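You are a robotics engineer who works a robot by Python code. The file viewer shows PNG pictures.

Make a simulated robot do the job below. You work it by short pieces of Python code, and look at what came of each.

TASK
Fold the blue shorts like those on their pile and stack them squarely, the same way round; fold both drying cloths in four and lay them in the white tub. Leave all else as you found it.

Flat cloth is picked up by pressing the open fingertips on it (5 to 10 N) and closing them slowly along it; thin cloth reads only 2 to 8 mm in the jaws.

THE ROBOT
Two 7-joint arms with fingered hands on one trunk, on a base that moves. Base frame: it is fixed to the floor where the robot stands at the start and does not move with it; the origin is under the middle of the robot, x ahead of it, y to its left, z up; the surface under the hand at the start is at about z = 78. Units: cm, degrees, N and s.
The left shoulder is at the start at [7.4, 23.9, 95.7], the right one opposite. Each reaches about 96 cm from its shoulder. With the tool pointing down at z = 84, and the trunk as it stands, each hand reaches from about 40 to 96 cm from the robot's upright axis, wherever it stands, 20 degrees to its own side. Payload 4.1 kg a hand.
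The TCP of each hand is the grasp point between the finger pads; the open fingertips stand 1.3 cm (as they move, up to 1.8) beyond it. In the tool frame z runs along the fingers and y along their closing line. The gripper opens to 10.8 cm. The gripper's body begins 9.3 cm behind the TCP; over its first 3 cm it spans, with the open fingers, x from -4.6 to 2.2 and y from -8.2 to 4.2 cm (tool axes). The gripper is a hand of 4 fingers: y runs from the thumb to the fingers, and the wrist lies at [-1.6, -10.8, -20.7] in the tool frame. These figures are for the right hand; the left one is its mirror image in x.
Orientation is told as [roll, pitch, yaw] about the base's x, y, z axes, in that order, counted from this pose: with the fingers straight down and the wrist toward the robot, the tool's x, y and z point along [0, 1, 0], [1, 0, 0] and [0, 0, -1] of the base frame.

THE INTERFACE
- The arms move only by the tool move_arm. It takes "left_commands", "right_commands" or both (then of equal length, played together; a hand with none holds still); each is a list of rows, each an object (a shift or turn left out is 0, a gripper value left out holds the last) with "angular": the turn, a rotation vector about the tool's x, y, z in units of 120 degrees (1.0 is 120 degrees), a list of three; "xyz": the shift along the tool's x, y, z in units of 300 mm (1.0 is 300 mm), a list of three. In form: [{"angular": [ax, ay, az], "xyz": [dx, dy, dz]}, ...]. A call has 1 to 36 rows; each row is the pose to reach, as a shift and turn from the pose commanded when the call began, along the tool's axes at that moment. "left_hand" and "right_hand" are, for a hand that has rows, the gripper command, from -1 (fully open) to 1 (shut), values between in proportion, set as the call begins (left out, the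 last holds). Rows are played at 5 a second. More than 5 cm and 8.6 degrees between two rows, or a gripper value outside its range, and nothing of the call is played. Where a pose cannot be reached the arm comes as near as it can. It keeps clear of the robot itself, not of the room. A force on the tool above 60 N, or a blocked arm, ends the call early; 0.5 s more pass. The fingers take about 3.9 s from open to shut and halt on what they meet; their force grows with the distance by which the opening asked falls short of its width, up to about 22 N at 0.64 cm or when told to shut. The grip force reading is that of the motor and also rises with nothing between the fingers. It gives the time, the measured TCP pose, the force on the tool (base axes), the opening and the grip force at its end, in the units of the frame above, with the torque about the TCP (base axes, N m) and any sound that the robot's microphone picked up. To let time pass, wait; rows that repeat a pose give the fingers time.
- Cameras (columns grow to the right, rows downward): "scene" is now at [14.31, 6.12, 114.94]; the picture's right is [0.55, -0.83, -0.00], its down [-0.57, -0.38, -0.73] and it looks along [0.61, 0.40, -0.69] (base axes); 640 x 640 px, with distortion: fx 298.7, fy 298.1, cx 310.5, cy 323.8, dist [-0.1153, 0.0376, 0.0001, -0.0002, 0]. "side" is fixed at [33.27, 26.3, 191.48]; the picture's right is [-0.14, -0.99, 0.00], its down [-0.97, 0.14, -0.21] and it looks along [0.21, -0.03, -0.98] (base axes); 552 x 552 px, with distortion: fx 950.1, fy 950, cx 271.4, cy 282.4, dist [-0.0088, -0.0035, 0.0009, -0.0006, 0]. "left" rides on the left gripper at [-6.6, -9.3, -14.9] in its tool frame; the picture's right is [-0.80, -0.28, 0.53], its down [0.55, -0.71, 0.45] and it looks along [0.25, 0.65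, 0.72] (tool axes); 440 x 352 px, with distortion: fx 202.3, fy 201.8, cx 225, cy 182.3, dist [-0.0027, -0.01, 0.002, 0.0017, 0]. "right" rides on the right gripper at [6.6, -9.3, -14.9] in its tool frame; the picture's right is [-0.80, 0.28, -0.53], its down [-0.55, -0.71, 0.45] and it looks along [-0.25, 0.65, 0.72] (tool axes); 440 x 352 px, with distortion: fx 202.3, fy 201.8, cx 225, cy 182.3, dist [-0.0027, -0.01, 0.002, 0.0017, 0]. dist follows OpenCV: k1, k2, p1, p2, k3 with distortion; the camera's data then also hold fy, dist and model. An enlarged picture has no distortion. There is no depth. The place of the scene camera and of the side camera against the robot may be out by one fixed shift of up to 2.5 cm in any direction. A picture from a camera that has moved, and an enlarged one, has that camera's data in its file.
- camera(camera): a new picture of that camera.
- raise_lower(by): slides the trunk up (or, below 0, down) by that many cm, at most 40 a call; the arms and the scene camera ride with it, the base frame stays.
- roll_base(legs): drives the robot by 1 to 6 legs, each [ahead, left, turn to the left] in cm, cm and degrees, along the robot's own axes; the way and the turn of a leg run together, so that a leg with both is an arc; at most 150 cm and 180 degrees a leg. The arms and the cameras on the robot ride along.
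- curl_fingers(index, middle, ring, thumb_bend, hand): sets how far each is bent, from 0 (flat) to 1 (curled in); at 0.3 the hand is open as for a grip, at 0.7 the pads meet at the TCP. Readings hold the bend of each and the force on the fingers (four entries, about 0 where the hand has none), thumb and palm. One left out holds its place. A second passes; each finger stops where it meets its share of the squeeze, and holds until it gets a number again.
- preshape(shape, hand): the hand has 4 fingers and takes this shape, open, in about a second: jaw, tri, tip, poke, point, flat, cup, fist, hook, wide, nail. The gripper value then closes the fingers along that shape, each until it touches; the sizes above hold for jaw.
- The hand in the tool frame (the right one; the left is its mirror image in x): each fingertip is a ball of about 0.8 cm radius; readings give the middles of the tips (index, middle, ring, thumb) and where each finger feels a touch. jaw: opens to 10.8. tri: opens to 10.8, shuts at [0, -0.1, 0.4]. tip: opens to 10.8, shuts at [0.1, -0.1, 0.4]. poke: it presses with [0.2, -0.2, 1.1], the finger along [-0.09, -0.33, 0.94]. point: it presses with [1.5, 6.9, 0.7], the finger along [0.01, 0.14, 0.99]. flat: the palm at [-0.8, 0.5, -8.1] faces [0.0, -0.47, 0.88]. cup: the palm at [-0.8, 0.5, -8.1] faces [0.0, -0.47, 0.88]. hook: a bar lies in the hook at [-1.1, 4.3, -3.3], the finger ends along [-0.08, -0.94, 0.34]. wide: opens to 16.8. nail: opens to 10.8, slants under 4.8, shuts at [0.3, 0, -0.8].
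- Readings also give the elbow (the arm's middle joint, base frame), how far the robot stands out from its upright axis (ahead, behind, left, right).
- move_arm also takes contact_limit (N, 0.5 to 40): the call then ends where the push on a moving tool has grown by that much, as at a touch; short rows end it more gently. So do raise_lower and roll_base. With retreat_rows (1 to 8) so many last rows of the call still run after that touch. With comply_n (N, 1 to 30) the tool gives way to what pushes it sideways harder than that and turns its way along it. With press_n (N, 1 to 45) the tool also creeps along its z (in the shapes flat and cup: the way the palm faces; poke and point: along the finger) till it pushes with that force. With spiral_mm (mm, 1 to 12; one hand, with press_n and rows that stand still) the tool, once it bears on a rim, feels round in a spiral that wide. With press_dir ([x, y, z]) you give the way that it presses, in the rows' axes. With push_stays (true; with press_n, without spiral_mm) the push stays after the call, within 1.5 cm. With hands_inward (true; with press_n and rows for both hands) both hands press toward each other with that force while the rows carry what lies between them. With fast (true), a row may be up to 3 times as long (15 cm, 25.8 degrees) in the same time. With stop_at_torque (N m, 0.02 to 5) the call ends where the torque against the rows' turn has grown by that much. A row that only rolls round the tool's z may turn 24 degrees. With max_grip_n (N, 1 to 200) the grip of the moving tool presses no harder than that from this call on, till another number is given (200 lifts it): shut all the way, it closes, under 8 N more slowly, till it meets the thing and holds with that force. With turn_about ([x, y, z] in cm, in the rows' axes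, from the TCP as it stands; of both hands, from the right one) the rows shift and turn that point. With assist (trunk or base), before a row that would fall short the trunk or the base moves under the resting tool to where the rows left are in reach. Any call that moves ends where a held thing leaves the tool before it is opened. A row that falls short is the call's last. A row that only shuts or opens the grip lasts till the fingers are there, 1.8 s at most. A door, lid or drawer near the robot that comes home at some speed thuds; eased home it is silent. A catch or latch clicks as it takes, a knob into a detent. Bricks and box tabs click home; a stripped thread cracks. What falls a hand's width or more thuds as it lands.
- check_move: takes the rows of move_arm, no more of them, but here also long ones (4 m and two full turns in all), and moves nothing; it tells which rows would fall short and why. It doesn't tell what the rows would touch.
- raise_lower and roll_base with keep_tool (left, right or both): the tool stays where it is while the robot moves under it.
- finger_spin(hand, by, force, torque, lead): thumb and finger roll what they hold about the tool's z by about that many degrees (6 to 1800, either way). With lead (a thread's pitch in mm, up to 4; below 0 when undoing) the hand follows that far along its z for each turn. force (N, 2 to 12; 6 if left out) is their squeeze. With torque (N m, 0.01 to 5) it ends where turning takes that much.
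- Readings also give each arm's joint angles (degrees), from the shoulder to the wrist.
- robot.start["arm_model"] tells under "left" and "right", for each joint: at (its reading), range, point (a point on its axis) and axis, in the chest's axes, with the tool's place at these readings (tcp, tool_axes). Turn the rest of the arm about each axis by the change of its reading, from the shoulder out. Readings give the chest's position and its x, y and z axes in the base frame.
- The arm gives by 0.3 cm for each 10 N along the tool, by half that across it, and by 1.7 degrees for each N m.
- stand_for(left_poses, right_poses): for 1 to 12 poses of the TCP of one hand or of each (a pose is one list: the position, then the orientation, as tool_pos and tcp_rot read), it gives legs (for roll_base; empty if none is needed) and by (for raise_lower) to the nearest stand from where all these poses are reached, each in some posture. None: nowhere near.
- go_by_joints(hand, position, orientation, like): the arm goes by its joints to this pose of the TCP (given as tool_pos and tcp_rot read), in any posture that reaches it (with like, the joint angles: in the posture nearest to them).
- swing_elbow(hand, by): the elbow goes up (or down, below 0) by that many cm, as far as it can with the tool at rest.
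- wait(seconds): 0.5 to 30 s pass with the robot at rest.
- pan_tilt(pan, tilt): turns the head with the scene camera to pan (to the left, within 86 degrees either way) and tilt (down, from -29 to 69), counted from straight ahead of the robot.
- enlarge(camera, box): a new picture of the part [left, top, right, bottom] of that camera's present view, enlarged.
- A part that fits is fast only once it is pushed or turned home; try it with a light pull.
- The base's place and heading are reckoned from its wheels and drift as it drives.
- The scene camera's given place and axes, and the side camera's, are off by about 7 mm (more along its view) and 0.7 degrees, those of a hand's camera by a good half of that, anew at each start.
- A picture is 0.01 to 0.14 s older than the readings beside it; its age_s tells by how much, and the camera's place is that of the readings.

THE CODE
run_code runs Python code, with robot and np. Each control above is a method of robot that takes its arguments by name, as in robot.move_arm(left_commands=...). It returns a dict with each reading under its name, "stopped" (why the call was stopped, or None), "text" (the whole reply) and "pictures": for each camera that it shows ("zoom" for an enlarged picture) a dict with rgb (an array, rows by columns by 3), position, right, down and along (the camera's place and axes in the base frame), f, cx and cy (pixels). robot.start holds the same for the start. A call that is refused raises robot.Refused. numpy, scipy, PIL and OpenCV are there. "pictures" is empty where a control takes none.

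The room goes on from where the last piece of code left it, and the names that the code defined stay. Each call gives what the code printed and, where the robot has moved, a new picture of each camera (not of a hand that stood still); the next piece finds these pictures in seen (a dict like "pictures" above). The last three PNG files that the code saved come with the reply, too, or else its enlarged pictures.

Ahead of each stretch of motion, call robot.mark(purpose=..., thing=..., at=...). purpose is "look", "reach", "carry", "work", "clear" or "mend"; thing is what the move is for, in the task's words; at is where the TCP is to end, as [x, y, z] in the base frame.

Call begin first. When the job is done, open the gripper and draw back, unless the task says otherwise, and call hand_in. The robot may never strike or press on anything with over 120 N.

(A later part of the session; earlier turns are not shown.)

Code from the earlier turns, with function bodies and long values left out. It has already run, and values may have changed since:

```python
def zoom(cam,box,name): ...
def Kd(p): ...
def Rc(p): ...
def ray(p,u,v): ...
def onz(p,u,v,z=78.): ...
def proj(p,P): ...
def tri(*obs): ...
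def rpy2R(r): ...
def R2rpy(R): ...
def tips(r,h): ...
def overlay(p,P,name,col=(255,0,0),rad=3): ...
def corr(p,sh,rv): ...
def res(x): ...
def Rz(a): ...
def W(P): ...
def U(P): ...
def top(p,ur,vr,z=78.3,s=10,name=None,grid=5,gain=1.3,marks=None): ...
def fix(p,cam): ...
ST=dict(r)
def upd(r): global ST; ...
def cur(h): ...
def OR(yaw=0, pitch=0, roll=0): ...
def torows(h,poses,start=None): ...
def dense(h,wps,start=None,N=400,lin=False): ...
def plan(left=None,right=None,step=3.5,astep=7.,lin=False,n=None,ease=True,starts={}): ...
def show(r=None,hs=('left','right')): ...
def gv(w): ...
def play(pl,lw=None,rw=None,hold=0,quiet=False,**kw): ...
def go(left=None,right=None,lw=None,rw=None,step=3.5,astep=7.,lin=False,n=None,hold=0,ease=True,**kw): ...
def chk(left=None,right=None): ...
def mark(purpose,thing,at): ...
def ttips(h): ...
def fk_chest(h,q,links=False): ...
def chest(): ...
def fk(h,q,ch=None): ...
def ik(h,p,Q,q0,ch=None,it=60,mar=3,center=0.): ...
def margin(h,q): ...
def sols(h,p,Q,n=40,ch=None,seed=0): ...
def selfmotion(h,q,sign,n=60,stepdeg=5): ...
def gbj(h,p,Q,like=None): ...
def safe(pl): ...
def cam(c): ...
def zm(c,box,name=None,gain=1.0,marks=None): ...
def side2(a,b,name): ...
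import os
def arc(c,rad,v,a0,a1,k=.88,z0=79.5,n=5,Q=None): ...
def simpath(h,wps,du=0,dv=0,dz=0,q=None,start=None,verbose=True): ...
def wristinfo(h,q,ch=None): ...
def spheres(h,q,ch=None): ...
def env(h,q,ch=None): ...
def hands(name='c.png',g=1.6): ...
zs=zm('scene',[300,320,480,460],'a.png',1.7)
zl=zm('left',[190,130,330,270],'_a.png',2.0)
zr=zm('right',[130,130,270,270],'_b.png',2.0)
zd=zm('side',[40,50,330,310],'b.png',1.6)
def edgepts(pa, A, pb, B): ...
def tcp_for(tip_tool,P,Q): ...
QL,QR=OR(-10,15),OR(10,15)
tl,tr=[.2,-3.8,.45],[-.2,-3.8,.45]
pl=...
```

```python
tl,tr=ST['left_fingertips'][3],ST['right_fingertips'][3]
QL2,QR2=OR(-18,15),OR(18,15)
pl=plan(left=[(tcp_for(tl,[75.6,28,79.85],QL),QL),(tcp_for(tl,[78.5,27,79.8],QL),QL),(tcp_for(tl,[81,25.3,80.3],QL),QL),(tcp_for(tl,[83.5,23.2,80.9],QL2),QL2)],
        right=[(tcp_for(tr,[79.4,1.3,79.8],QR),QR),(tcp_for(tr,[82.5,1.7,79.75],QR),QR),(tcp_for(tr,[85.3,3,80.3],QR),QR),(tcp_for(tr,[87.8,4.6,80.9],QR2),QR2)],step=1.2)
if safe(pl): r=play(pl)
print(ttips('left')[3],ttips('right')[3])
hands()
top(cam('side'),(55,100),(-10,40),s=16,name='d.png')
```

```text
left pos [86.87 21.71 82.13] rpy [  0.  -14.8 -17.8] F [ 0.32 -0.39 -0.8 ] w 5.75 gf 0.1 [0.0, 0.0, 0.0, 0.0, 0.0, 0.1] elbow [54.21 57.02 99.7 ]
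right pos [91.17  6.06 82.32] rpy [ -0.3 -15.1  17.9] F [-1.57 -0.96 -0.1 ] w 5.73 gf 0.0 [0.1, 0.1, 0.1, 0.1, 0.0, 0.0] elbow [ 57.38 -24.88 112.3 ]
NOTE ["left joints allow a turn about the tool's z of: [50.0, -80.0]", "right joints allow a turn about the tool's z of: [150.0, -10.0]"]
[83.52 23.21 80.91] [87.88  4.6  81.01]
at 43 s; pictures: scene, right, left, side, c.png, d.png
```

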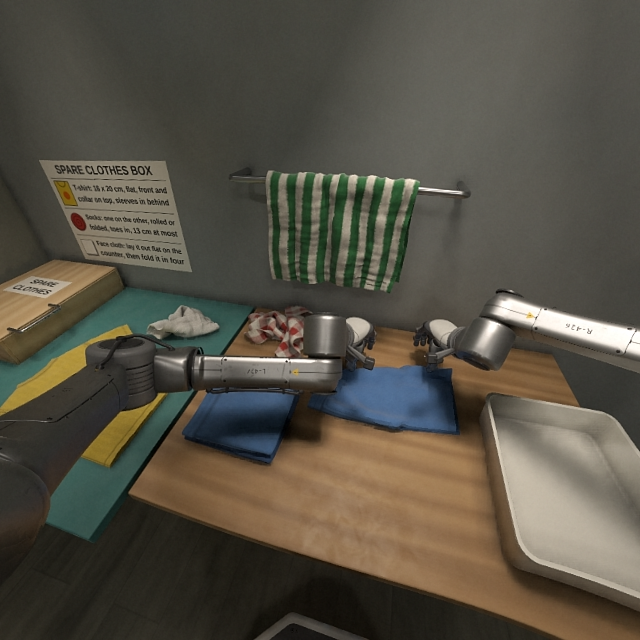

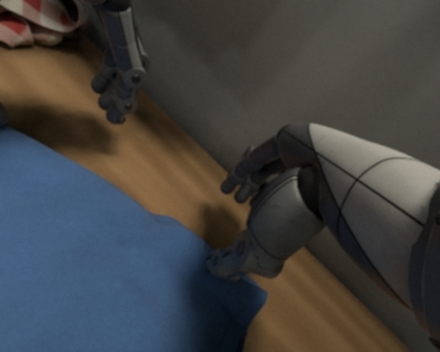

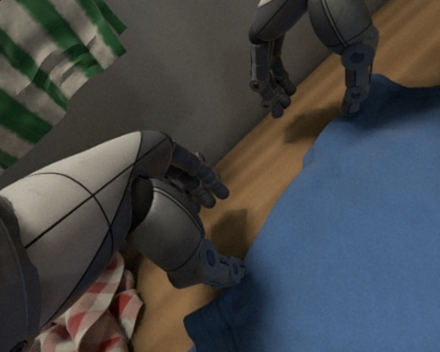

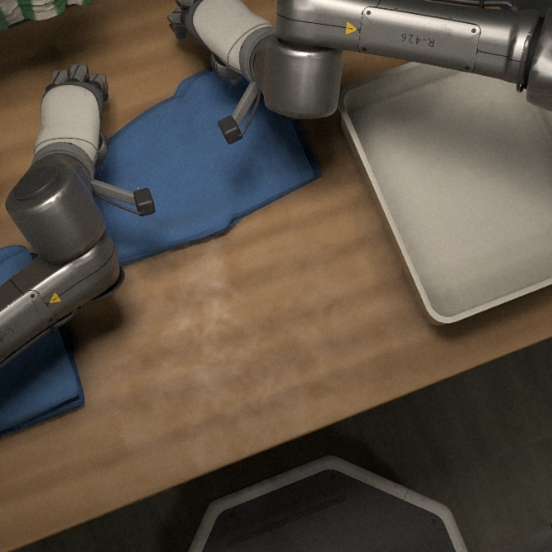

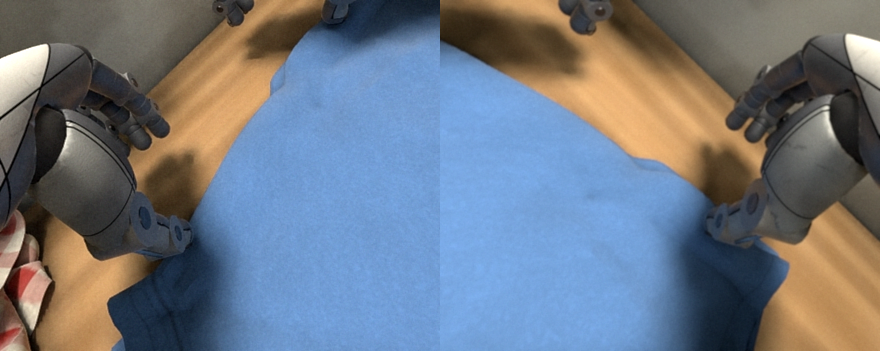

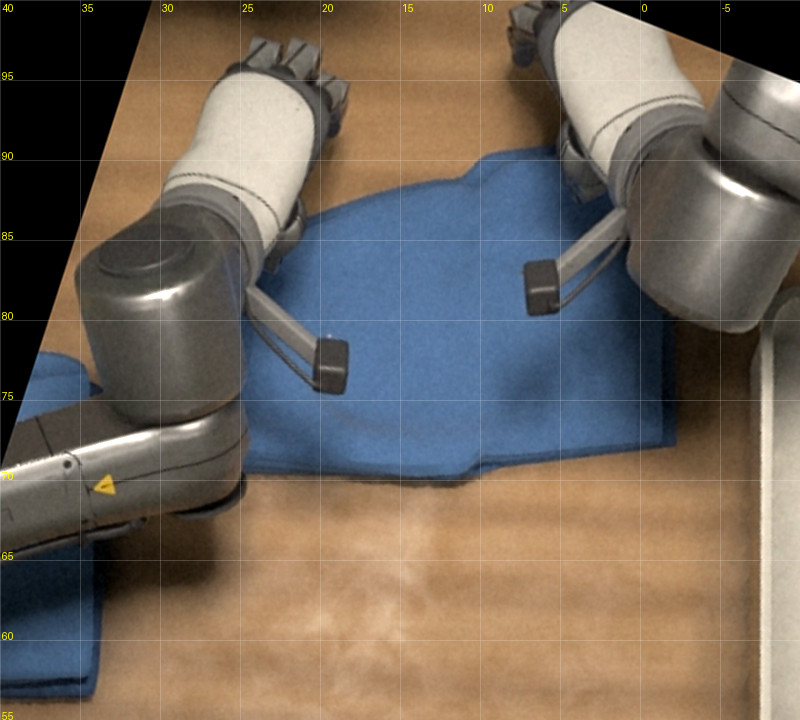

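```python
def study(near,dv,du=0,pit=25,yaw=85):
    print('--- near',near,'dv',dv,'du',du)
    qs={}
    for h,sg in(('left',-1),('right',1)):
        u0=73 if h==near else 86.2
        Q0=OR(sg*yaw,0);Q1=OR(sg*yaw,sg*pit)
        q=simpath(h,[([u0,11,88],Q0),([u0,11,79.6],Q0),([u0-3,11,100],Q0)],du,0,verbose=False);print('  ',q.round(0))
        q=simpath(h,[([u0-13.6,57,98],Q1),([u0-13.6,36,82],Q1)],du,dv,q=q,start=(np.array([u0-3,11+dv,100]),Q0),verbose=True)
        c,C=chest();print('  ',env(h,q,(c+np.array([du,dv,0]),C)))
for near in('left','right'):
    for dv in(0,15): study(near,dv)
```

```text
--- near left dv 0 du 0
left du 0 dv 0 dz 0 worst 0.00 margin 29
   [ 77.  40. -59. 115.  87. -64.   4.]
    [59. 57. 98.] [ 55.  98. -49. 131. 109. -74. -37.] e 0.00 elbow [ 32.  77. 125.]
    [59. 36. 82.] [ 55.  62. -70. 137.  71. -74.  -0.] e 0.00 elbow [ 48.  69. 109.]
left du 0 dv 0 dz 0 worst 0.00 margin 6
   umax 67 zmin 87
right du 0 dv 0 dz 0 worst 31.48 margin 1
   [  71.   32.  -37.   58.  -89.   85. -171.]
    [73. 57. 98.] [  80.  -10.  -45.   38.  -89.   45. -171.] e 19.05 elbow [ 57.  11. 108.]
    [73. 36. 82.] [  50.   12.  -46.   66.  -90.   47. -171.] e 22.87 elbow [54. -8. 93.]
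right du 0 dv 0 dz 0 worst 22.87 margin 1
   umax 83 zmin 86
--- near left dv 15 du 0
left du 0 dv 0 dz 0 worst 0.00 margin 29
   [ 77.  40. -59. 115.  87. -64.   4.]
    [59. 57. 98.] [ 73.  81. -61. 140. 102. -74. -10.] e 0.00 elbow [ 43.  88. 123.]
    [59. 36. 82.] [ 71.  42. -83. 129.  68. -72.  18.] e 0.00 elbow [ 58.  71. 110.]
left du 0 dv 15 dz 0 worst 0.00 margin 3
   umax 67 zmin 87
right du 0 dv 0 dz 0 worst 31.48 margin 1
   [  71.   32.  -37.   58.  -89.   85. -171.]
    [73. 57. 98.] [  69.   13.  -50.   71.  -90.   48. -171.] e 14.72 elbow [ 60.  10. 104.]
    [73. 36. 82.] [  39.   23.  -32.   76.  -89.   61. -171.] e 25.07 elbow [50. -2. 90.]
right du 0 dv 15 dz 0 worst 25.07 margin 1
   umax 83 zmin 83
--- near right dv 0 du 0
left du 0 dv 0 dz 0 worst 0.00 margin 41
   [ 78.  29. -52.  83.  92. -72. -20.]
    [73. 57. 98.] [ 67.  80. -58. 107. 105. -83. -43.] e 0.00 elbow [ 43.  73. 121.]
    [73. 36. 82.] [ 65.  55. -72. 111.  82. -71. -17.] e 0.00 elbow [ 54.  64. 111.]
left du 0 dv 0 dz 0 worst 0.00 margin 31
   umax 80 zmin 87
right du 0 dv 0 dz 0 worst 20.14 margin 1
   [  60.   41.  -36.   95.  -89.   83. -171.]
    [59. 57. 98.] [  95.    4.  -81.   73.  -90.   21. -171.] e 1.77 elbow [ 61.   6. 118.]
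    [59. 36. 82.] [  81.   27.  -94.  100. -138.    9. -139.] e 0.00 elbow [ 62. -12. 112.]
right du 0 dv 0 dz 0 worst 13.47 margin 1
   umax 70 zmin 86
--- near right dv 15 du 0
left du 0 dv 0 dz 0 worst 0.00 margin 41
   [ 78.  29. -52.  83.  92. -72. -20.]
    [73. 57. 98.] [ 76.  68. -64. 114. 101. -80. -23.] e 0.00 elbow [ 50.  83. 121.]
    [73. 36. 82.] [ 73.  37. -78. 105.  79. -70.  -3.] e 0.00 elbow [ 60.  68. 111.]
left du 0 dv 15 dz 0 worst 0.00 margin 29
   umax 80 zmin 87
right du 0 dv 0 dz 0 worst 20.14 margin 1
   [  60.   41.  -36.   95.  -89.   83. -171.]
    [59. 57. 98.] [  99.   26.  -91.   98. -100.   12. -160.] e 0.00 elbow [ 62.   8. 124.]
    [59. 36. 82.] [  82.   47. -103.  112. -140.   -2. -142.] e 0.00 elbow [ 58.  -9. 117.]
right du 0 dv 15 dz 0 worst 13.47 margin 1
   umax 70 zmin 86
at 43 s; pictures: none, as the robot has not moved
```

```python
for near in('left','right'):
    u0=73 if near=='right' else 86.2
    Q0=OR(85,0);Q1=OR(85,25)
    print('near',near)
    ss=sols('right',[u0,11,88],Q0,n=25)
    for q in ss[:5]: print('   sol',q.round(0),round(margin('right',q)),fk('right',q)[2][3].round(0),env('right',q))
    q=[s for s in ss if s[5]<0][0]
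    q=simpath('right',[([u0,11,79.6],Q0),([u0-3,11,100],Q0)],0,0,q=q,start=(np.array([u0,11,88.]),Q0))
    for dv in(0,15):
        q2=simpath('right',[([u0-13.6,57,98],Q1),([u0-13.6,36,82],Q1)],0,dv,q=q,start=(np.array([u0-3,11+dv,100]),Q0))
        c,C=chest();print('  ',env('right',q2,(c+np.array([0,dv,0]),C)))
print(ST['right_joint angles'])
```

```text
near left
   sol [ 81.  39. -91.  58. -44.  53. 110.] 56 [ 60. -19. 115.] umax 94 zmin 94
   sol [ 68.  37. -56.  79.  96. -66. -37.] 49 [ 59. -20. 108.] umax 92 zmin 94
   sol [ 67.  33. -55.  54. -78.  70. 118.] 45 [ 59. -18. 107.] umax 95 zmin 94
   sol [  91.   39. -116.   63.  -17.   44.   97.] 31 [ 61. -18. 121.] umax 92 zmin 94
   sol [ 54.  16. -18.  77.  64. -95. -42.] 20 [ 57. -11.  97.] umax 92 zmin 90
    [86. 11. 80.] [ 60.  30. -51.  74.  87. -66. -43.] e 0.00 elbow [ 58. -18. 102.]
    [ 83.  11. 100.] [ 73.  42. -49.  90.  98. -75. -26.] e 0.00 elbow [ 59. -22. 113.]
right du 0 dv 0 dz 0 worst 0.00 margin 40
    [73. 57. 98.] [ 82.  -2. -62.  69.  75. -37.  -3.] e 0.00 elbow [ 59.   7. 109.]
    [73. 36. 82.] [ 57.  22. -67.  95.  72. -31. -13.] e 0.00 elbow [ 57. -13.  98.]
right du 0 dv 0 dz 0 worst 0.00 margin 21
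   umax 78 zmin 86
    [73. 57. 98.] [ 71.  18. -59.  97.  72. -43.   1.] e 0.00 elbow [ 61.   7. 106.]
    [73. 36. 82.] [ 47.  38. -56. 106.  86. -39. -30.] e 0.00 elbow [ 52. -10.  97.]
right du 0 dv 15 dz 0 worst 0.00 margin 38
   umax 78 zmin 86
near right
   sol [ 83.  53. -97.  92. -54.  37. 128.] 44 [ 57. -27. 119.] umax 82 zmin 94
   sol [ 46.  35. -36. 112.  76. -82. -19.] 32 [ 52. -24.  96.] umax 79 zmin 90
   sol [ 58.  45. -54.  89. -85.  64. 140.] 32 [ 55. -27. 105.] umax 83 zmin 94
   sol [ 75.  54. -78. 113.  93. -44. -15.] 31 [ 56. -29. 116.] umax 79 zmin 94
   sol [ 101.   50. -126.   98.  -15.   22.   99.] 21 [ 58. -23. 128.] umax 79 zmin 94
    [73. 11. 80.] [ 51.  44. -58. 108.  78. -59. -20.] e 0.00 elbow [ 53. -27. 101.]
    [ 70.  11. 100.] [ 70.  54. -53. 120.  96. -66.  -7.] e 0.00 elbow [ 55. -30. 114.]
right du 0 dv 0 dz 0 worst 0.00 margin 24
    [59. 57. 98.] [ 80.   1. -73.  94.  46. -39.  34.] e 0.00 elbow [ 60.   5. 108.]
    [59. 36. 82.] [ 53.  26. -80. 115.  34. -30.  25.] e 0.00 elbow [ 55. -16.  96.]
right du 0 dv 0 dz 0 worst 0.00 margin 23
   umax 65 zmin 86
    [59. 57. 98.] [ 69.  20. -68. 118.  47. -45.  31.] e 0.00 elbow [ 60.   5. 104.]
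    [59. 36. 82.] [ 47.  49. -76. 128.  48. -24.   8.] e 0.00 elbow [ 49. -15.  99.]
right du 0 dv 15 dz 0 worst 0.00 margin 16
   umax 65 zmin 86
[72.5, 46.7, -79.4, 82.2, -138.5, 37.4, -121.6]
at 43 s; pictures: none, as the robot has not moved
```

```python
mark('clear','blue shorts',[80,30,94])
pl=plan(left=[(tcp_for(tl,[85.6,22.3,81.6],QL2),QL2),([87,22,88],OR(-35,8)),([80,30,94],OR(-65,0))],right=[(tcp_for(tr,[90.5,5.2,81.3],QR2),QR2),([91,4,89],OR(22,10)),([76,-2,99],OR(30,10))],step=3.0)
if safe(pl): r=play(pl,lw=4,rw=4)
q0=np.array(ST['right_joint angles']);print(q0)
q1,e=ik('right',[73,10,94],OR(85,0),[60,48,-60,112,85,-62,-15]);print(q1,e)
for t in np.linspace(0,1,9):
    q=q0+(q1-q0)*t;P,R,pts,_=fk('right',q);print(P.round(0),R2rpy(R).round(0),pts[3].round(0),env('right',q))
top(cam('side'),(55,100),(-10,40),s=16,name='d.png')
```

```text
left pos [79.98 30.   93.93] rpy [ -0.   -0.2 -65.1] F [ 0.18 -0.97 -1.3 ] w 4.0 gf 0.0 [0.1, 0.1, 0.0, 0.0, 0.0, 0.0] elbow [ 53.06  65.52 119.3 ]
right pos [75.96 -2.08 98.93] rpy [  0.  -10.   30.1] F [ 1.42  0.79 -0.7 ] w 3.91 gf 0.1 [0.0, 0.0, 0.0, 0.1, 0.0, 0.1] elbow [ 45.58 -37.17 125.5 ]
NOTE ["left joints allow a turn about the tool's z of: [170.0, -160.0]", "right joints allow a turn about the tool's z of: [340.0, -10.0]"]
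[  85.3   77.6  -83.1  111.7 -105.2   37.6 -145.8]
[ 64.32  51.54 -54.5  114.46  91.76 -64.02 -13.95] 0.005036061784679788
[76. -2. 99.] [ -0. -10.  30.] [ 46. -37. 125.] umax 78 zmin 104
[ 71.  10. 106.] [42. -4. 15.] [ 47. -36. 124.] umax 76 zmin 108
[ 71.  16. 117.] [80. 16.  8.] [ 49. -36. 122.] umax 76 zmin 114
[ 76.  16. 126.] [120.  40.  17.] [ 50. -35. 121.] umax 78 zmin 113
[ 84.  12. 128.] [-178.   53.   52.] [ 52. -34. 119.] umax 82 zmin 112
[ 90.   8. 122.] [-116.   41.   88.] [ 53. -33. 117.] umax 85 zmin 110
[ 91.   6. 111.] [-75.  19.  97.] [ 53. -31. 115.] umax 86 zmin 108
[ 85.   8. 100.] [-38.   3.  93.] [ 54. -30. 112.] umax 84 zmin 105
[73. 10. 94.] [-0. -0. 85.] [ 55. -29. 110.] umax 79 zmin 100
at 46 s; pictures: scene, right, left, side, d.png
```

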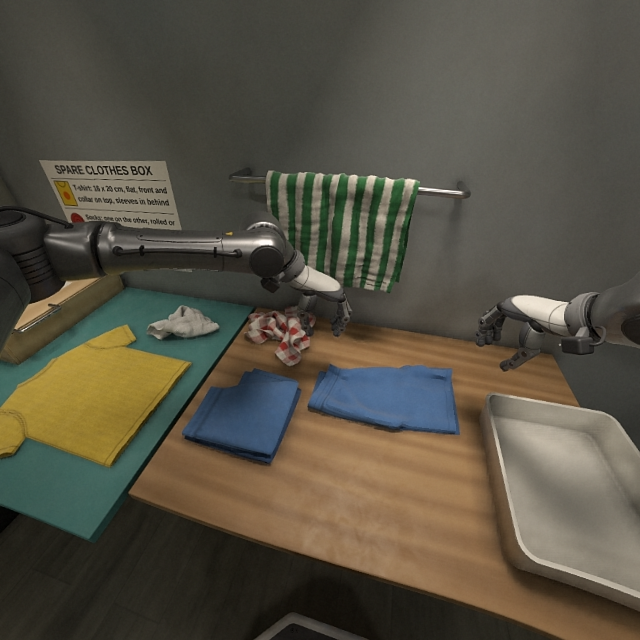

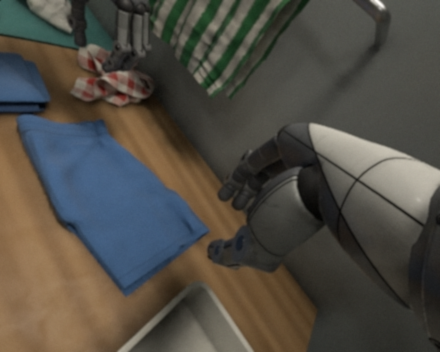

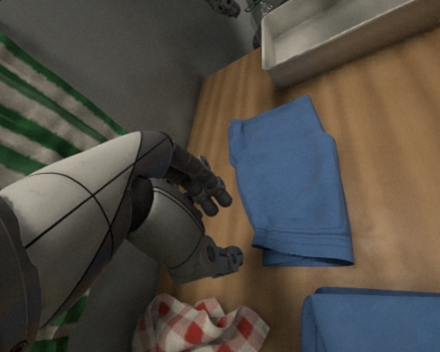

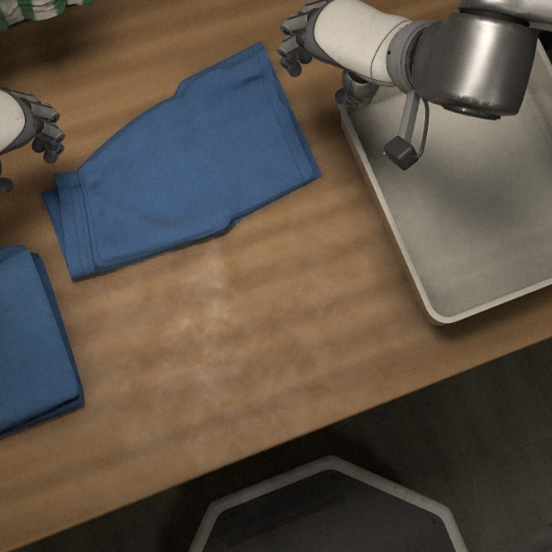

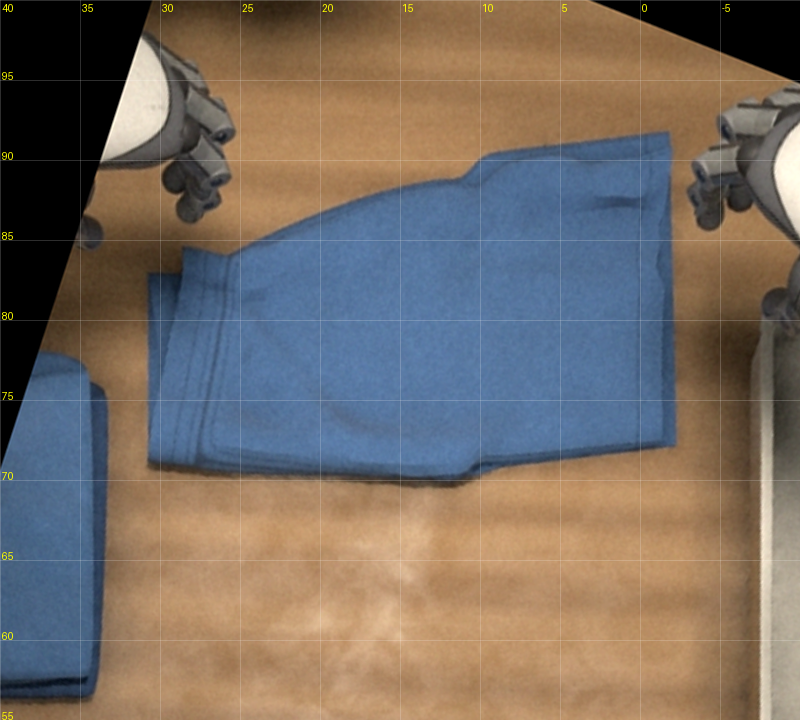

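```python
mark('reach','blue shorts',[73,11,83])
q1,e=ik('right',[68,5,96],OR(80,0),[60,48,-60,112,85,-62,-15]);print(q1,e)
r=gbj('right',[68,5,96],OR(80,0),q1);print(r['t'])
```

```text
[ 60.36  62.57 -50.99 127.4   91.42 -62.08  -5.9 ] 0.00046525300371102996
right pos [67.97  4.98 95.98] rpy [ 0.1 -0.1 79.9] F [0.79 0.74 0.1 ] w 3.91 gf 0.0 [0.0, 0.1, 0.0, 0.0, 0.1, 0.0] elbow [ 49.3  -34.97 112.1 ]
[59.4, 62.7, -50.1, 128.0, 91.1, -62.3, -5.7]
51.0
at 51 s; pictures: scene, right, side
```

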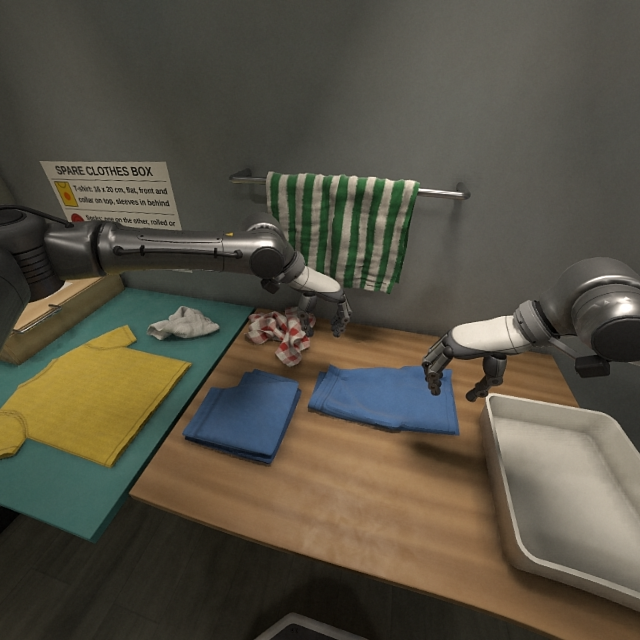

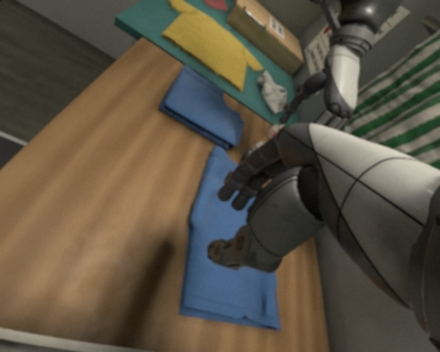

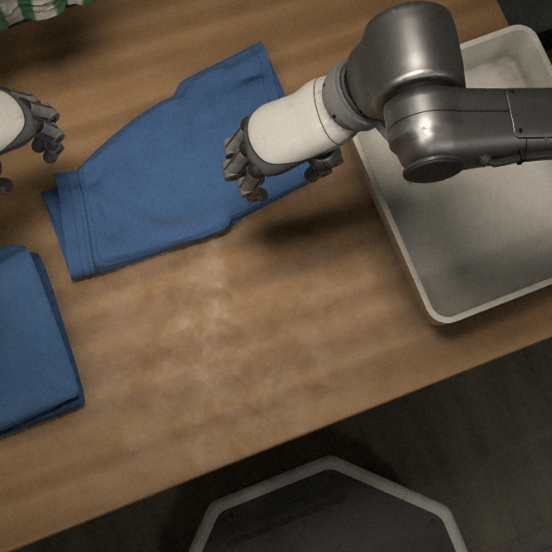

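```python
QLc,QRc=OR(-86,2),OR(88,2)
pl=plan(left=[([84.5,17,89],OR(-80,2)),([86,11.2,82],QLc)],right=[([72,10,88],OR(86,2)),([73.2,11.2,82],QRc)],step=3.2)
if safe(pl): r=play(pl,lw=3.5,rw=3.5)
print(ttips('left'),ttips('right'),env('left',ST['left_joint angles']),env('right',ST['right_joint angles']))
top(cam('left'),(60,95),(-5,35),z=78.5,s=15,name='_a.png',marks=np.vstack([ttips('left'),ttips('right')]),gain=1.8)
top(cam('right'),(60,95),(-5,35),z=78.5,s=15,name='_b.png',marks=np.vstack([ttips('left'),ttips('right')]),gain=1.8)
side2('_a.png','_b.png','c.png');os.remove('_a.png');os.remove('_b.png')
```

```text
left pos [85.94 11.19 81.99] rpy [  0.   -2.1 -86.2] F [-0.25  0.26 -0.2 ] w 3.56 gf 0.0 [0.1, 0.1, 0.1, 0.0, 0.0, 0.0] elbow [ 61.33  45.54 109.4 ]
right pos [73.12 11.2  82.01] rpy [-0.  -1.9 87.9] F [ 0.04 -1.55  0.7 ] w 3.37 gf 0.1 [0.0, 0.0, 0.0, 0.1, 0.0, 0.0] elbow [ 52.92 -27.62 103.2 ]
NOTE ["left joints allow a turn about the tool's z of: [30.0, -20.0]", "right joints allow a turn about the tool's z of: [120.0, -80.0]"]
[[85.35  8.62 81.65]
 [87.08  8.7  81.62]
 [88.77  8.86 82.06]
 [86.03 13.78 81.72]] [[72.42 13.75 81.74]
 [74.15 13.7  81.54]
 [75.94 13.68 82.02]
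 [73.19  8.58 81.57]] umax 92 zmin 88 umax 80 zmin 88
at 53 s; pictures: scene, right, left, side, c.png
```

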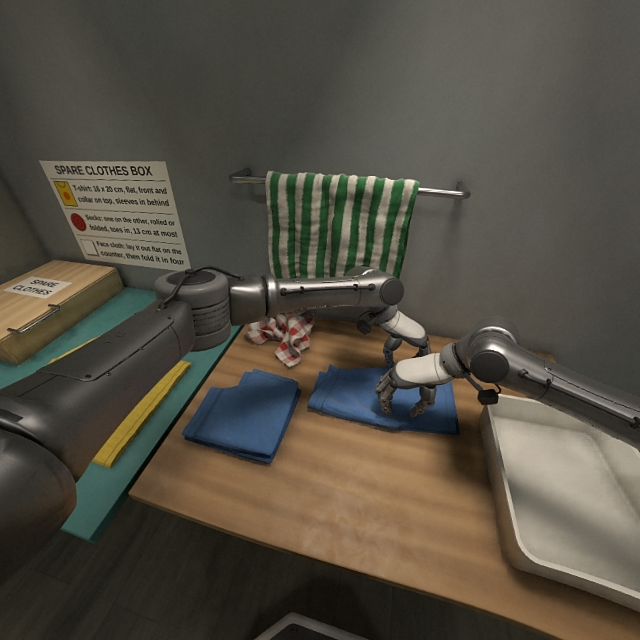

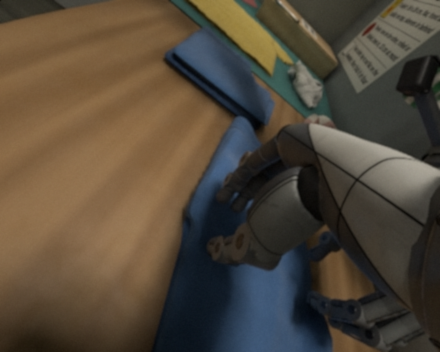

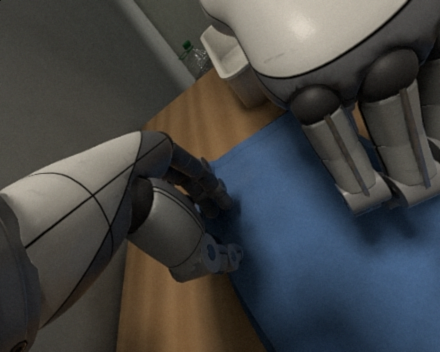

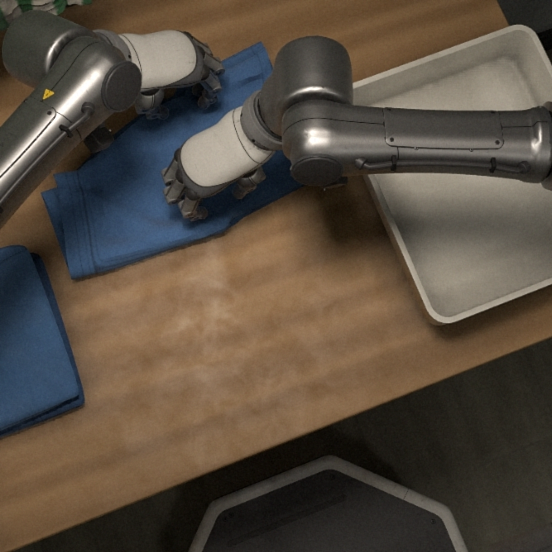

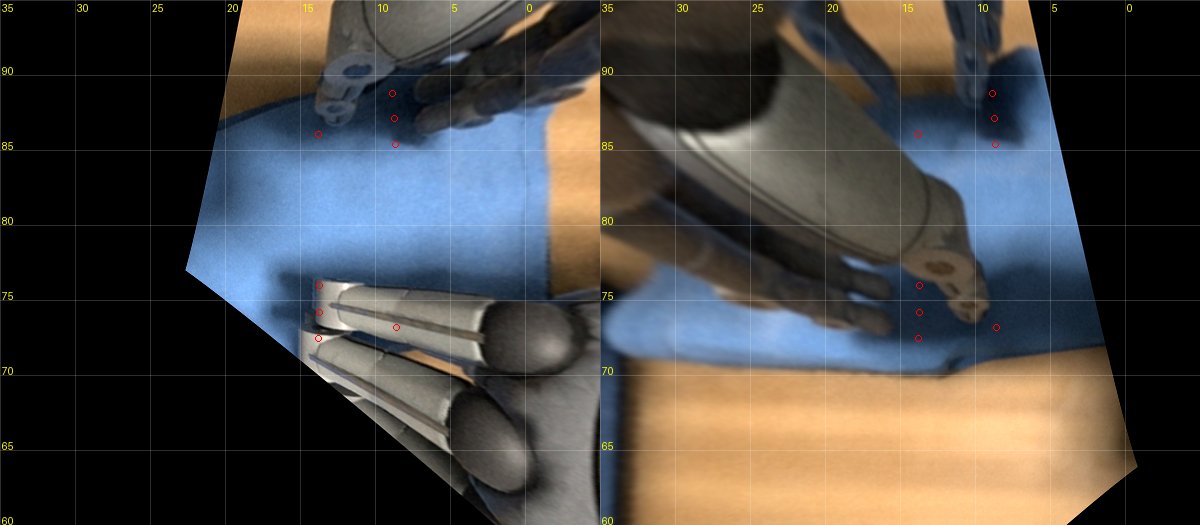

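```python
def pinch(hs,f=7,shift=None,n=9):
    r=play({h:[cur(h)]*5 for h in hs},press_n=f)
    pl={h:[(cur(h)[0]+min(1,(i+1)/5)*np.array((shift or {}).get(h,[0,0,0])),cur(h)[1]) for i in range(n)] for h in hs}
    return play(pl,lw=0 if 'left' in hs else None,rw=0 if 'right' in hs else None,press_n=f)
r=go(left=[([86,11.2,80.2],QLc)],right=[([73.1,11.2,80.2],QRc)],n=2,ease=False)
r=pinch(('left','right'),f=8)
mark('carry','blue shorts',[59.5,36,82])
r=go(left=[([86,11.2,88],QLc)],right=[([73.1,11.2,88],QRc)],step=2)
zm('scene',[290,290,490,490],'a.png',1.7)
```

```text
left pos [86.02 11.21 80.24] rpy [  0.1  -2.1 -86.1] F [ 0.49 -0.53  0.3 ] w 3.56 gf 0.0 [0.0, 0.0, 0.0, 0.0, 0.1, 0.1] elbow [ 61.14  45.18 108.3 ]
right pos [73.25 11.17 80.22] rpy [-0.  -1.9 88.3] F [-1.38  0.23  2.3 ] w 3.37 gf 0.0 [0.0, 0.0, 0.0, 0.0, 0.0, 0.0] elbow [ 52.79 -27.28 102.3 ]
NOTE ["left joints allow a turn about the tool's z of: [30.0, -20.0]", "right joints allow a turn about the tool's z of: [120.0, -70.0]"]
left pos [86.08 11.24 79.63] rpy [  0.1  -1.8 -86. ] F [-1.29  0.21  9.9 ] w 3.44 gf 0.1 [0.0, 0.0, 0.0, 0.0, 0.0, 0.0] elbow [ 61.02  44.69 107.9 ]
right pos [73.2  11.23 79.76] rpy [-0.1 -1.9 88.3] F [ 0.54 -0.75  4.  ] w 3.37 gf 0.1 [0.0, 0.1, 0.1, 0.1, 0.1, 0.0] elbow [ 52.72 -27.16 102.  ]
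NOTE ["left joints allow a turn about the tool's z of: [20.0, -20.0]", "right joints allow a turn about the tool's z of: [120.0, -70.0]"]
left pos [86.04 11.15 79.67] rpy [  0.1  -2.  -86.1] F [-2.14  0.1   7.9 ] w 0.0 gf 21.9 [0.1, 0.0, 0.0, 0.0, 0.1, 0.0] elbow [ 61.02  44.69 107.8 ]
right pos [73.36 11.32 79.66] rpy [-0.2 -1.9 88.4] F [2.93 1.05 7.3 ] w 0.0 gf 22.5 [0.0, 0.1, 0.1, 0.0, 0.0, 0.0] elbow [ 52.74 -27.06 101.9 ]
NOTE ["left joints allow a turn about the tool's z of: [20.0, -20.0]", "right joints allow a turn about the tool's z of: [120.0, -70.0]"]
left pos [85.96 11.25 87.53] rpy [  0.   -2.  -86.1] F [-2.15 -0.41 -1.2 ] w 0.0 gf 21.6 [0.1, 0.0, 0.1, 0.1, 0.1, 0.0] elbow [ 61.68  46.59 112.4 ]
right pos [73.1  11.14 87.74] rpy [-0.2 -1.9 88. ] F [ 2.24  1.62 -0.1 ] w 0.0 gf 22.7 [0.1, 0.0, 0.0, 0.1, 0.0, 0.0] elbow [ 53.7  -28.21 106.  ]
NOTE ["left joints allow a turn about the tool's z of: [30.0, -70.0]", "right joints allow a turn about the tool's z of: [160.0, -80.0]"]
at 62 s; pictures: scene, right, left, side, a.png
```

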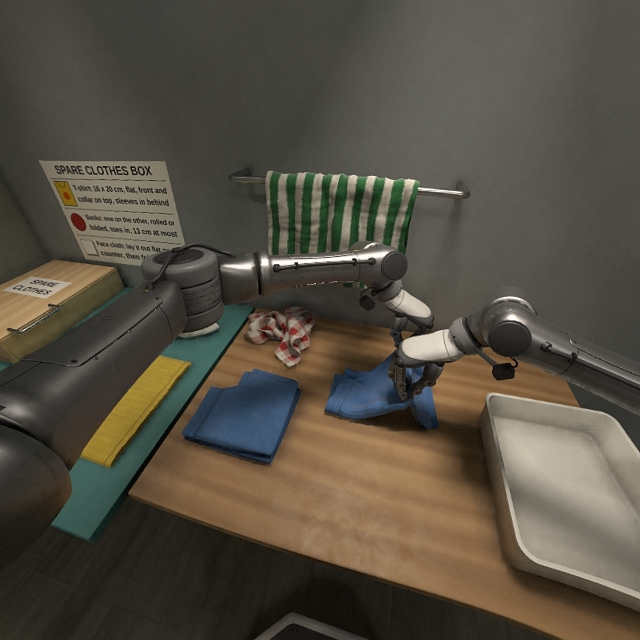

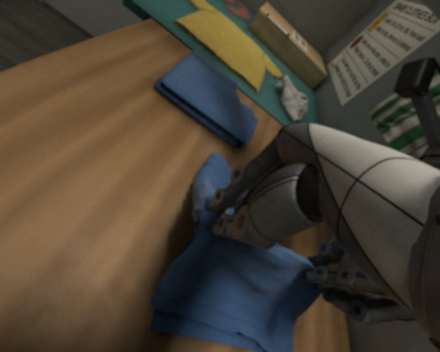

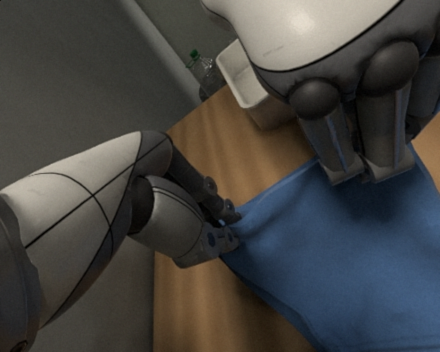

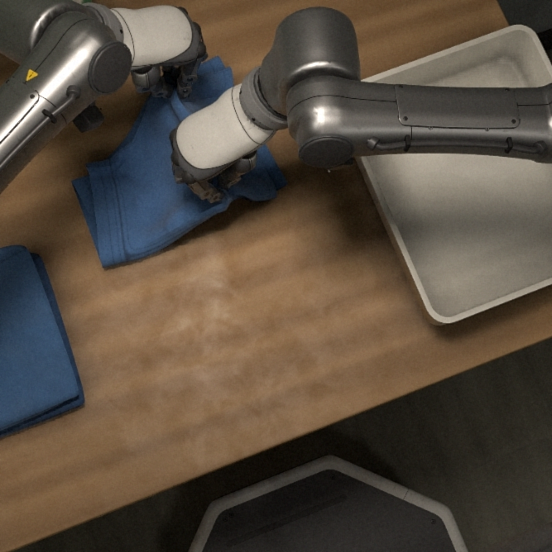

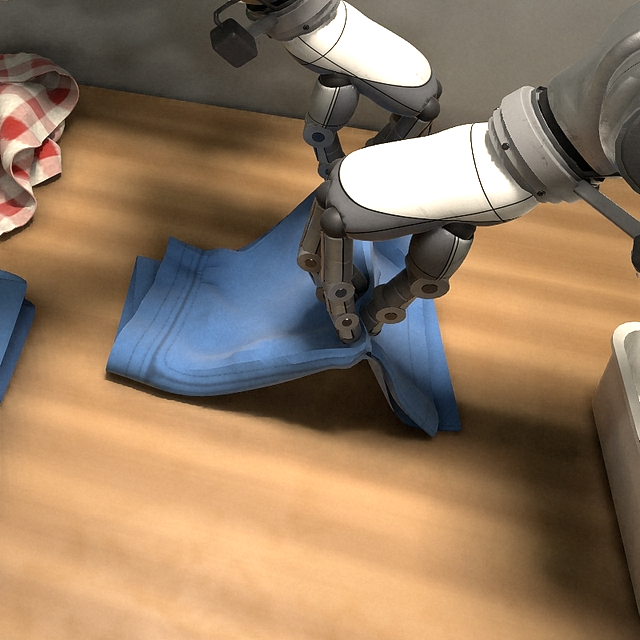

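```python
QL3,QR3=OR(-86,-12),OR(88,12)
pl=plan(left=[([83,12,97],OR(-86,-3)),([75,22,102],OR(-86,-8)),([72.6,32,102],QL3)],right=[([70.1,12,97],OR(88,3)),([62.1,22,102],OR(88,8)),([59.6,32,102],QR3)],step=2.5)
if safe(pl): r=play(pl)
zs=zm('scene',[200,250,440,490],'a.png',1.7)
print(ST['left_joint angles'],ST['right_joint angles'])
```

```text
left pos [ 72.51  32.13 102.12] rpy [  0.2  11.9 -85.5] F [-2.74  0.14 -0.4 ] w 0.0 gf 22.2 [0.0, 0.1, 0.1, 0.1, 0.1, 0.1] elbow [ 52.07  65.66 124.8 ]
right pos [ 59.62  32.16 102.16] rpy [  0.5 -12.   87.9] F [3.29 0.44 2.1 ] w 0.0 gf 21.8 [0.0, 0.1, 0.1, 0.1, 0.0, 0.1] elbow [ 60.47 -15.44 109.2 ]
NOTE ["left joints allow a turn about the tool's z of: [160.0, -70.0]", "right joints allow a turn about the tool's z of: [130.0, -80.0]"]
[86.4, 65.0, -70.2, 115.0, 109.1, -66.6, -18.6] [71.9, 30.3, -56.9, 127.3, 70.3, -60.5, 21.1]
at 65 s; pictures: scene, right, left, side, a.png
```

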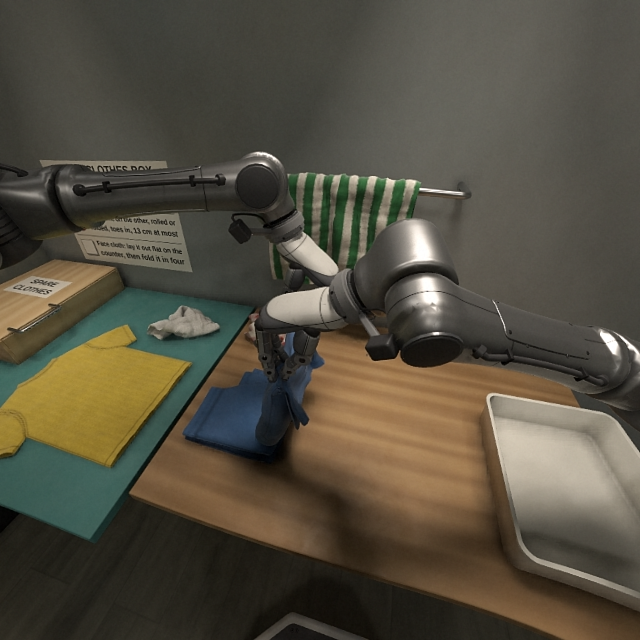

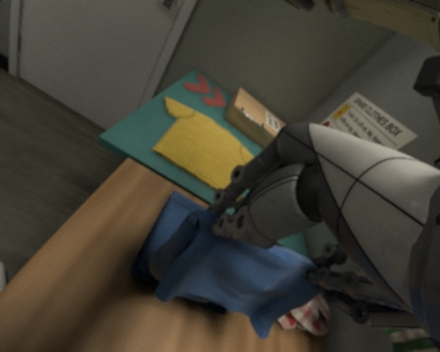

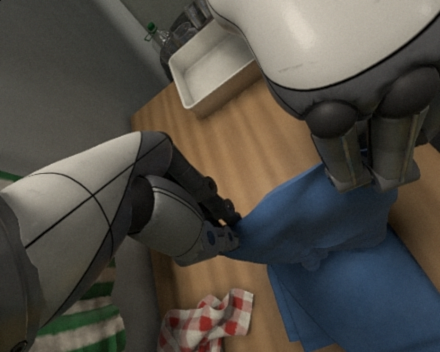

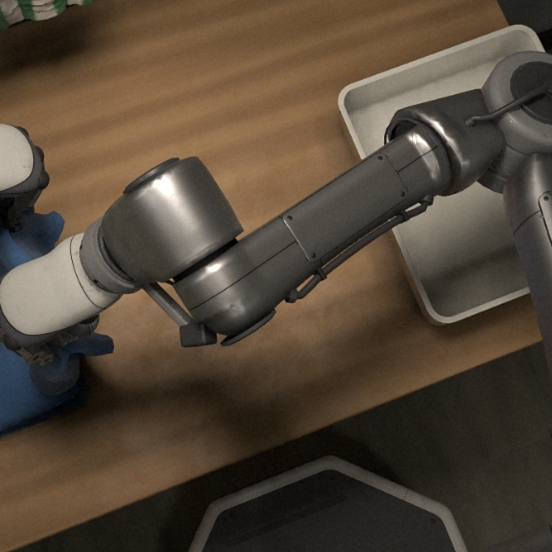

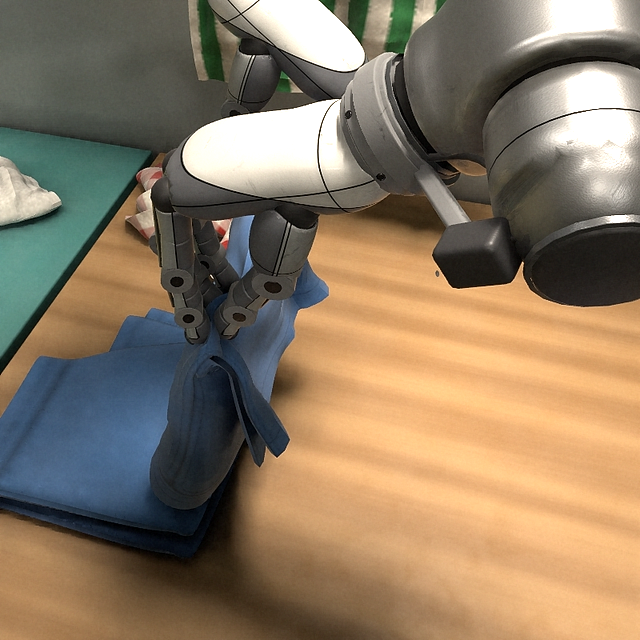

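```python
zr=zm('right',[120,170,340,350],'b.png',2.2)
zd=zm('side',[0,190,220,430],'c.png',2.0)
zs=zm('scene',[235,330,345,460],'a.png',2.0)
```

```text
at 69 s; pictures: b.png, c.png, a.png
```

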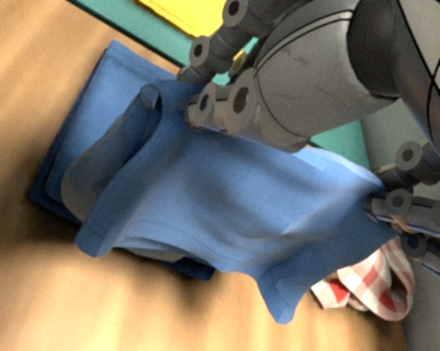

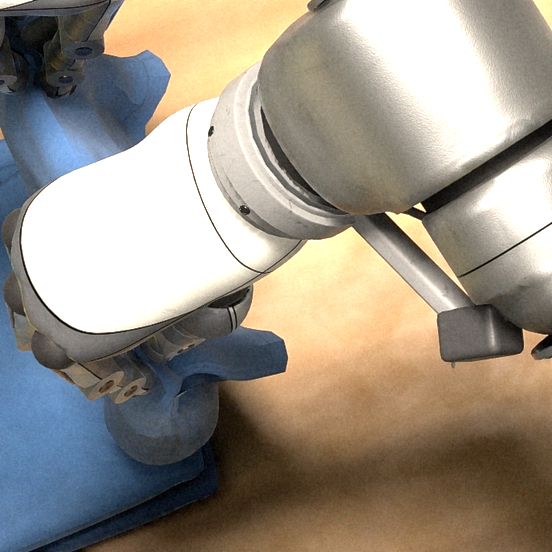

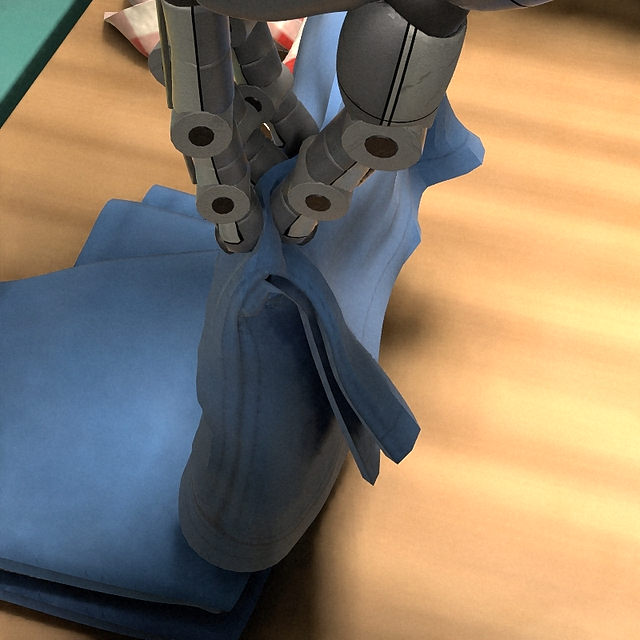

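```python
for n,obs in [('hem in a',[(zs,398,463),(zd,285,372),(zr,76,243)]),('hem in b',[(zs,420,430),(zd,284,339),(zr,105,256)]),('hem far',[(zs,483,160),(zd,169,74),(zr,284,323)]),('waist near',[(zs,235,572),(zd,160,465)]),('crotch',[(zs,268,275),(zr,155,87)])]:
    P,e=tri(*obs);print(n,U(P),e)
s=cam('scene');top(s,(45,90),(25,65),z=80,s=16,name='a.png')
```

```text
hem in a [58.41 27.85 91.65] [0.22, 0.29, 0.41]
hem in b [59.8  27.46 92.06] [0.42, 0.4, 0.69]
hem far [73.68 28.3  91.05] [0.34, 0.32, 0.34]
waist near [58.61 35.49 80.4 ] [0.67, 0.67]
crotch [ 56.8   31.33 101.89] [0.11, 0.11]
at 70 s; pictures: a.png
```

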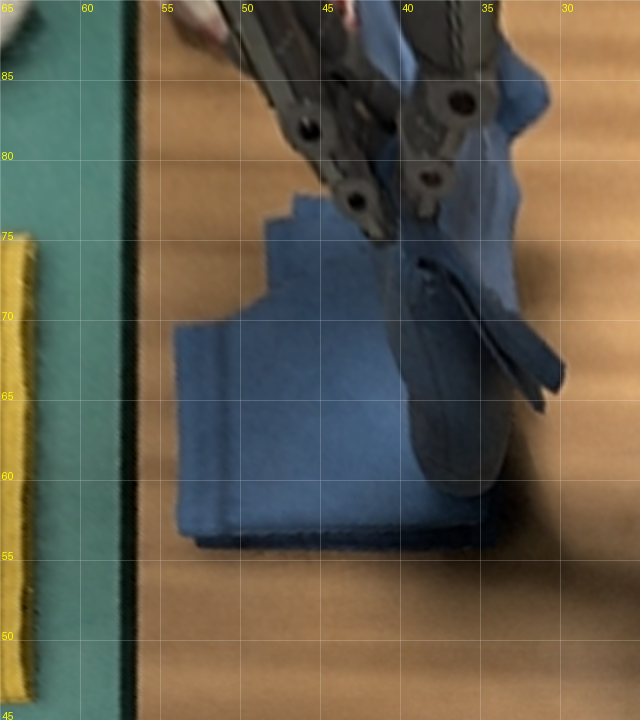

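```python
def tl2(t): return OR(-86,-t),OR(88,t)
def two(path,uL=72.7,uR=59.6):
    return dict(left=[([uL,v,z],tl2(t)[0]) for v,z,t in path],right=[([uR,v,z],tl2(t)[1]) for v,z,t in path])
path=[(44,102,30),(55,100,45),(50,91,45),(43,86,35),(36.5,82.3,25)]
w=two(path)
for h in w:
    q=None;st_=None
    for wp in w[h]:
        q=simpath(h,[wp],q=q,start=st_);st_=(np.array(wp[0],float),wp[1]);print('      ',env(h,q))
chk(**w)
```

```text
[ 73.  44. 102.] [ 85.  69. -71. 112. 104. -84. -24.] e 0.00 elbow [ 50.  68. 125.]
left du 0 dv 0 dz 0 worst 0.00 margin 30
       umax 80 zmin 107
    [ 73.  55. 100.] [ 86.  74. -81. 112.  96. -89. -31.] e 0.00 elbow [ 48.  69. 126.]
left du 0 dv 0 dz 0 worst 0.00 margin 26
       umax 80 zmin 104
    [73. 50. 91.] [ 79.  66. -83. 113.  88. -83. -23.] e 0.00 elbow [ 51.  67. 121.]
left du 0 dv 0 dz 0 worst 0.00 margin 26
       umax 80 zmin 95
    [73. 43. 86.] [ 73.  61. -79. 112.  86. -76. -19.] e 0.00 elbow [ 53.  66. 116.]
left du 0 dv 0 dz 0 worst 0.00 margin 31
       umax 80 zmin 91
    [73. 36. 82.] [ 66.  56. -74. 111.  83. -70. -18.] e 0.00 elbow [ 54.  65. 112.]
left du 0 dv 0 dz 0 worst 0.00 margin 32
       umax 80 zmin 88
    [ 60.  44. 102.] [ 70.  19. -66. 117.  50. -40.  28.] e 0.00 elbow [ 61.  -9. 105.]
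right du 0 dv 0 dz 0 worst 0.00 margin 17
       umax 67 zmin 99
    [ 60.  55. 100.] [ 63.   4. -69.  99.  32. -23.  30.] e 0.00 elbow [57. -0. 99.]
right du 0 dv 0 dz 0 worst 0.00 margin 27
       umax 66 zmin 92
    [60. 50. 91.] [ 54.  10. -74. 100.  28. -15.  26.] e 0.00 elbow [55. -6. 94.]
right du 0 dv 0 dz 0 worst 0.00 margin 27
       umax 66 zmin 87
    [60. 43. 86.] [ 54.  19. -77. 108.  35. -22.  21.] e 0.00 elbow [ 55. -11.  95.]
right du 0 dv 0 dz 0 worst 0.00 margin 33
       umax 66 zmin 88
    [60. 36. 82.] [ 52.  25. -75. 114.  44. -33.  12.] e 0.00 elbow [ 54. -16.  95.]
right du 0 dv 0 dz 0 worst 0.00 margin 30
       umax 66 zmin 87
every row is in reach
left fingertips at the last pose, as now bent (base frame): [[61.2, 52.0, 81.8], [63.3, 52.6, 81.7], [64.8, 53.1, 82.2], [61.8, 53.7, 82.5]]
right fingertips at the last pose, as now bent (base frame): [[48.3, 49.5, 82.0], [50.6, 50.1, 82.0], [52.2, 49.9, 82.2], [49.6, 48.7, 81.5]]
at 70 s; pictures: scene, side
```

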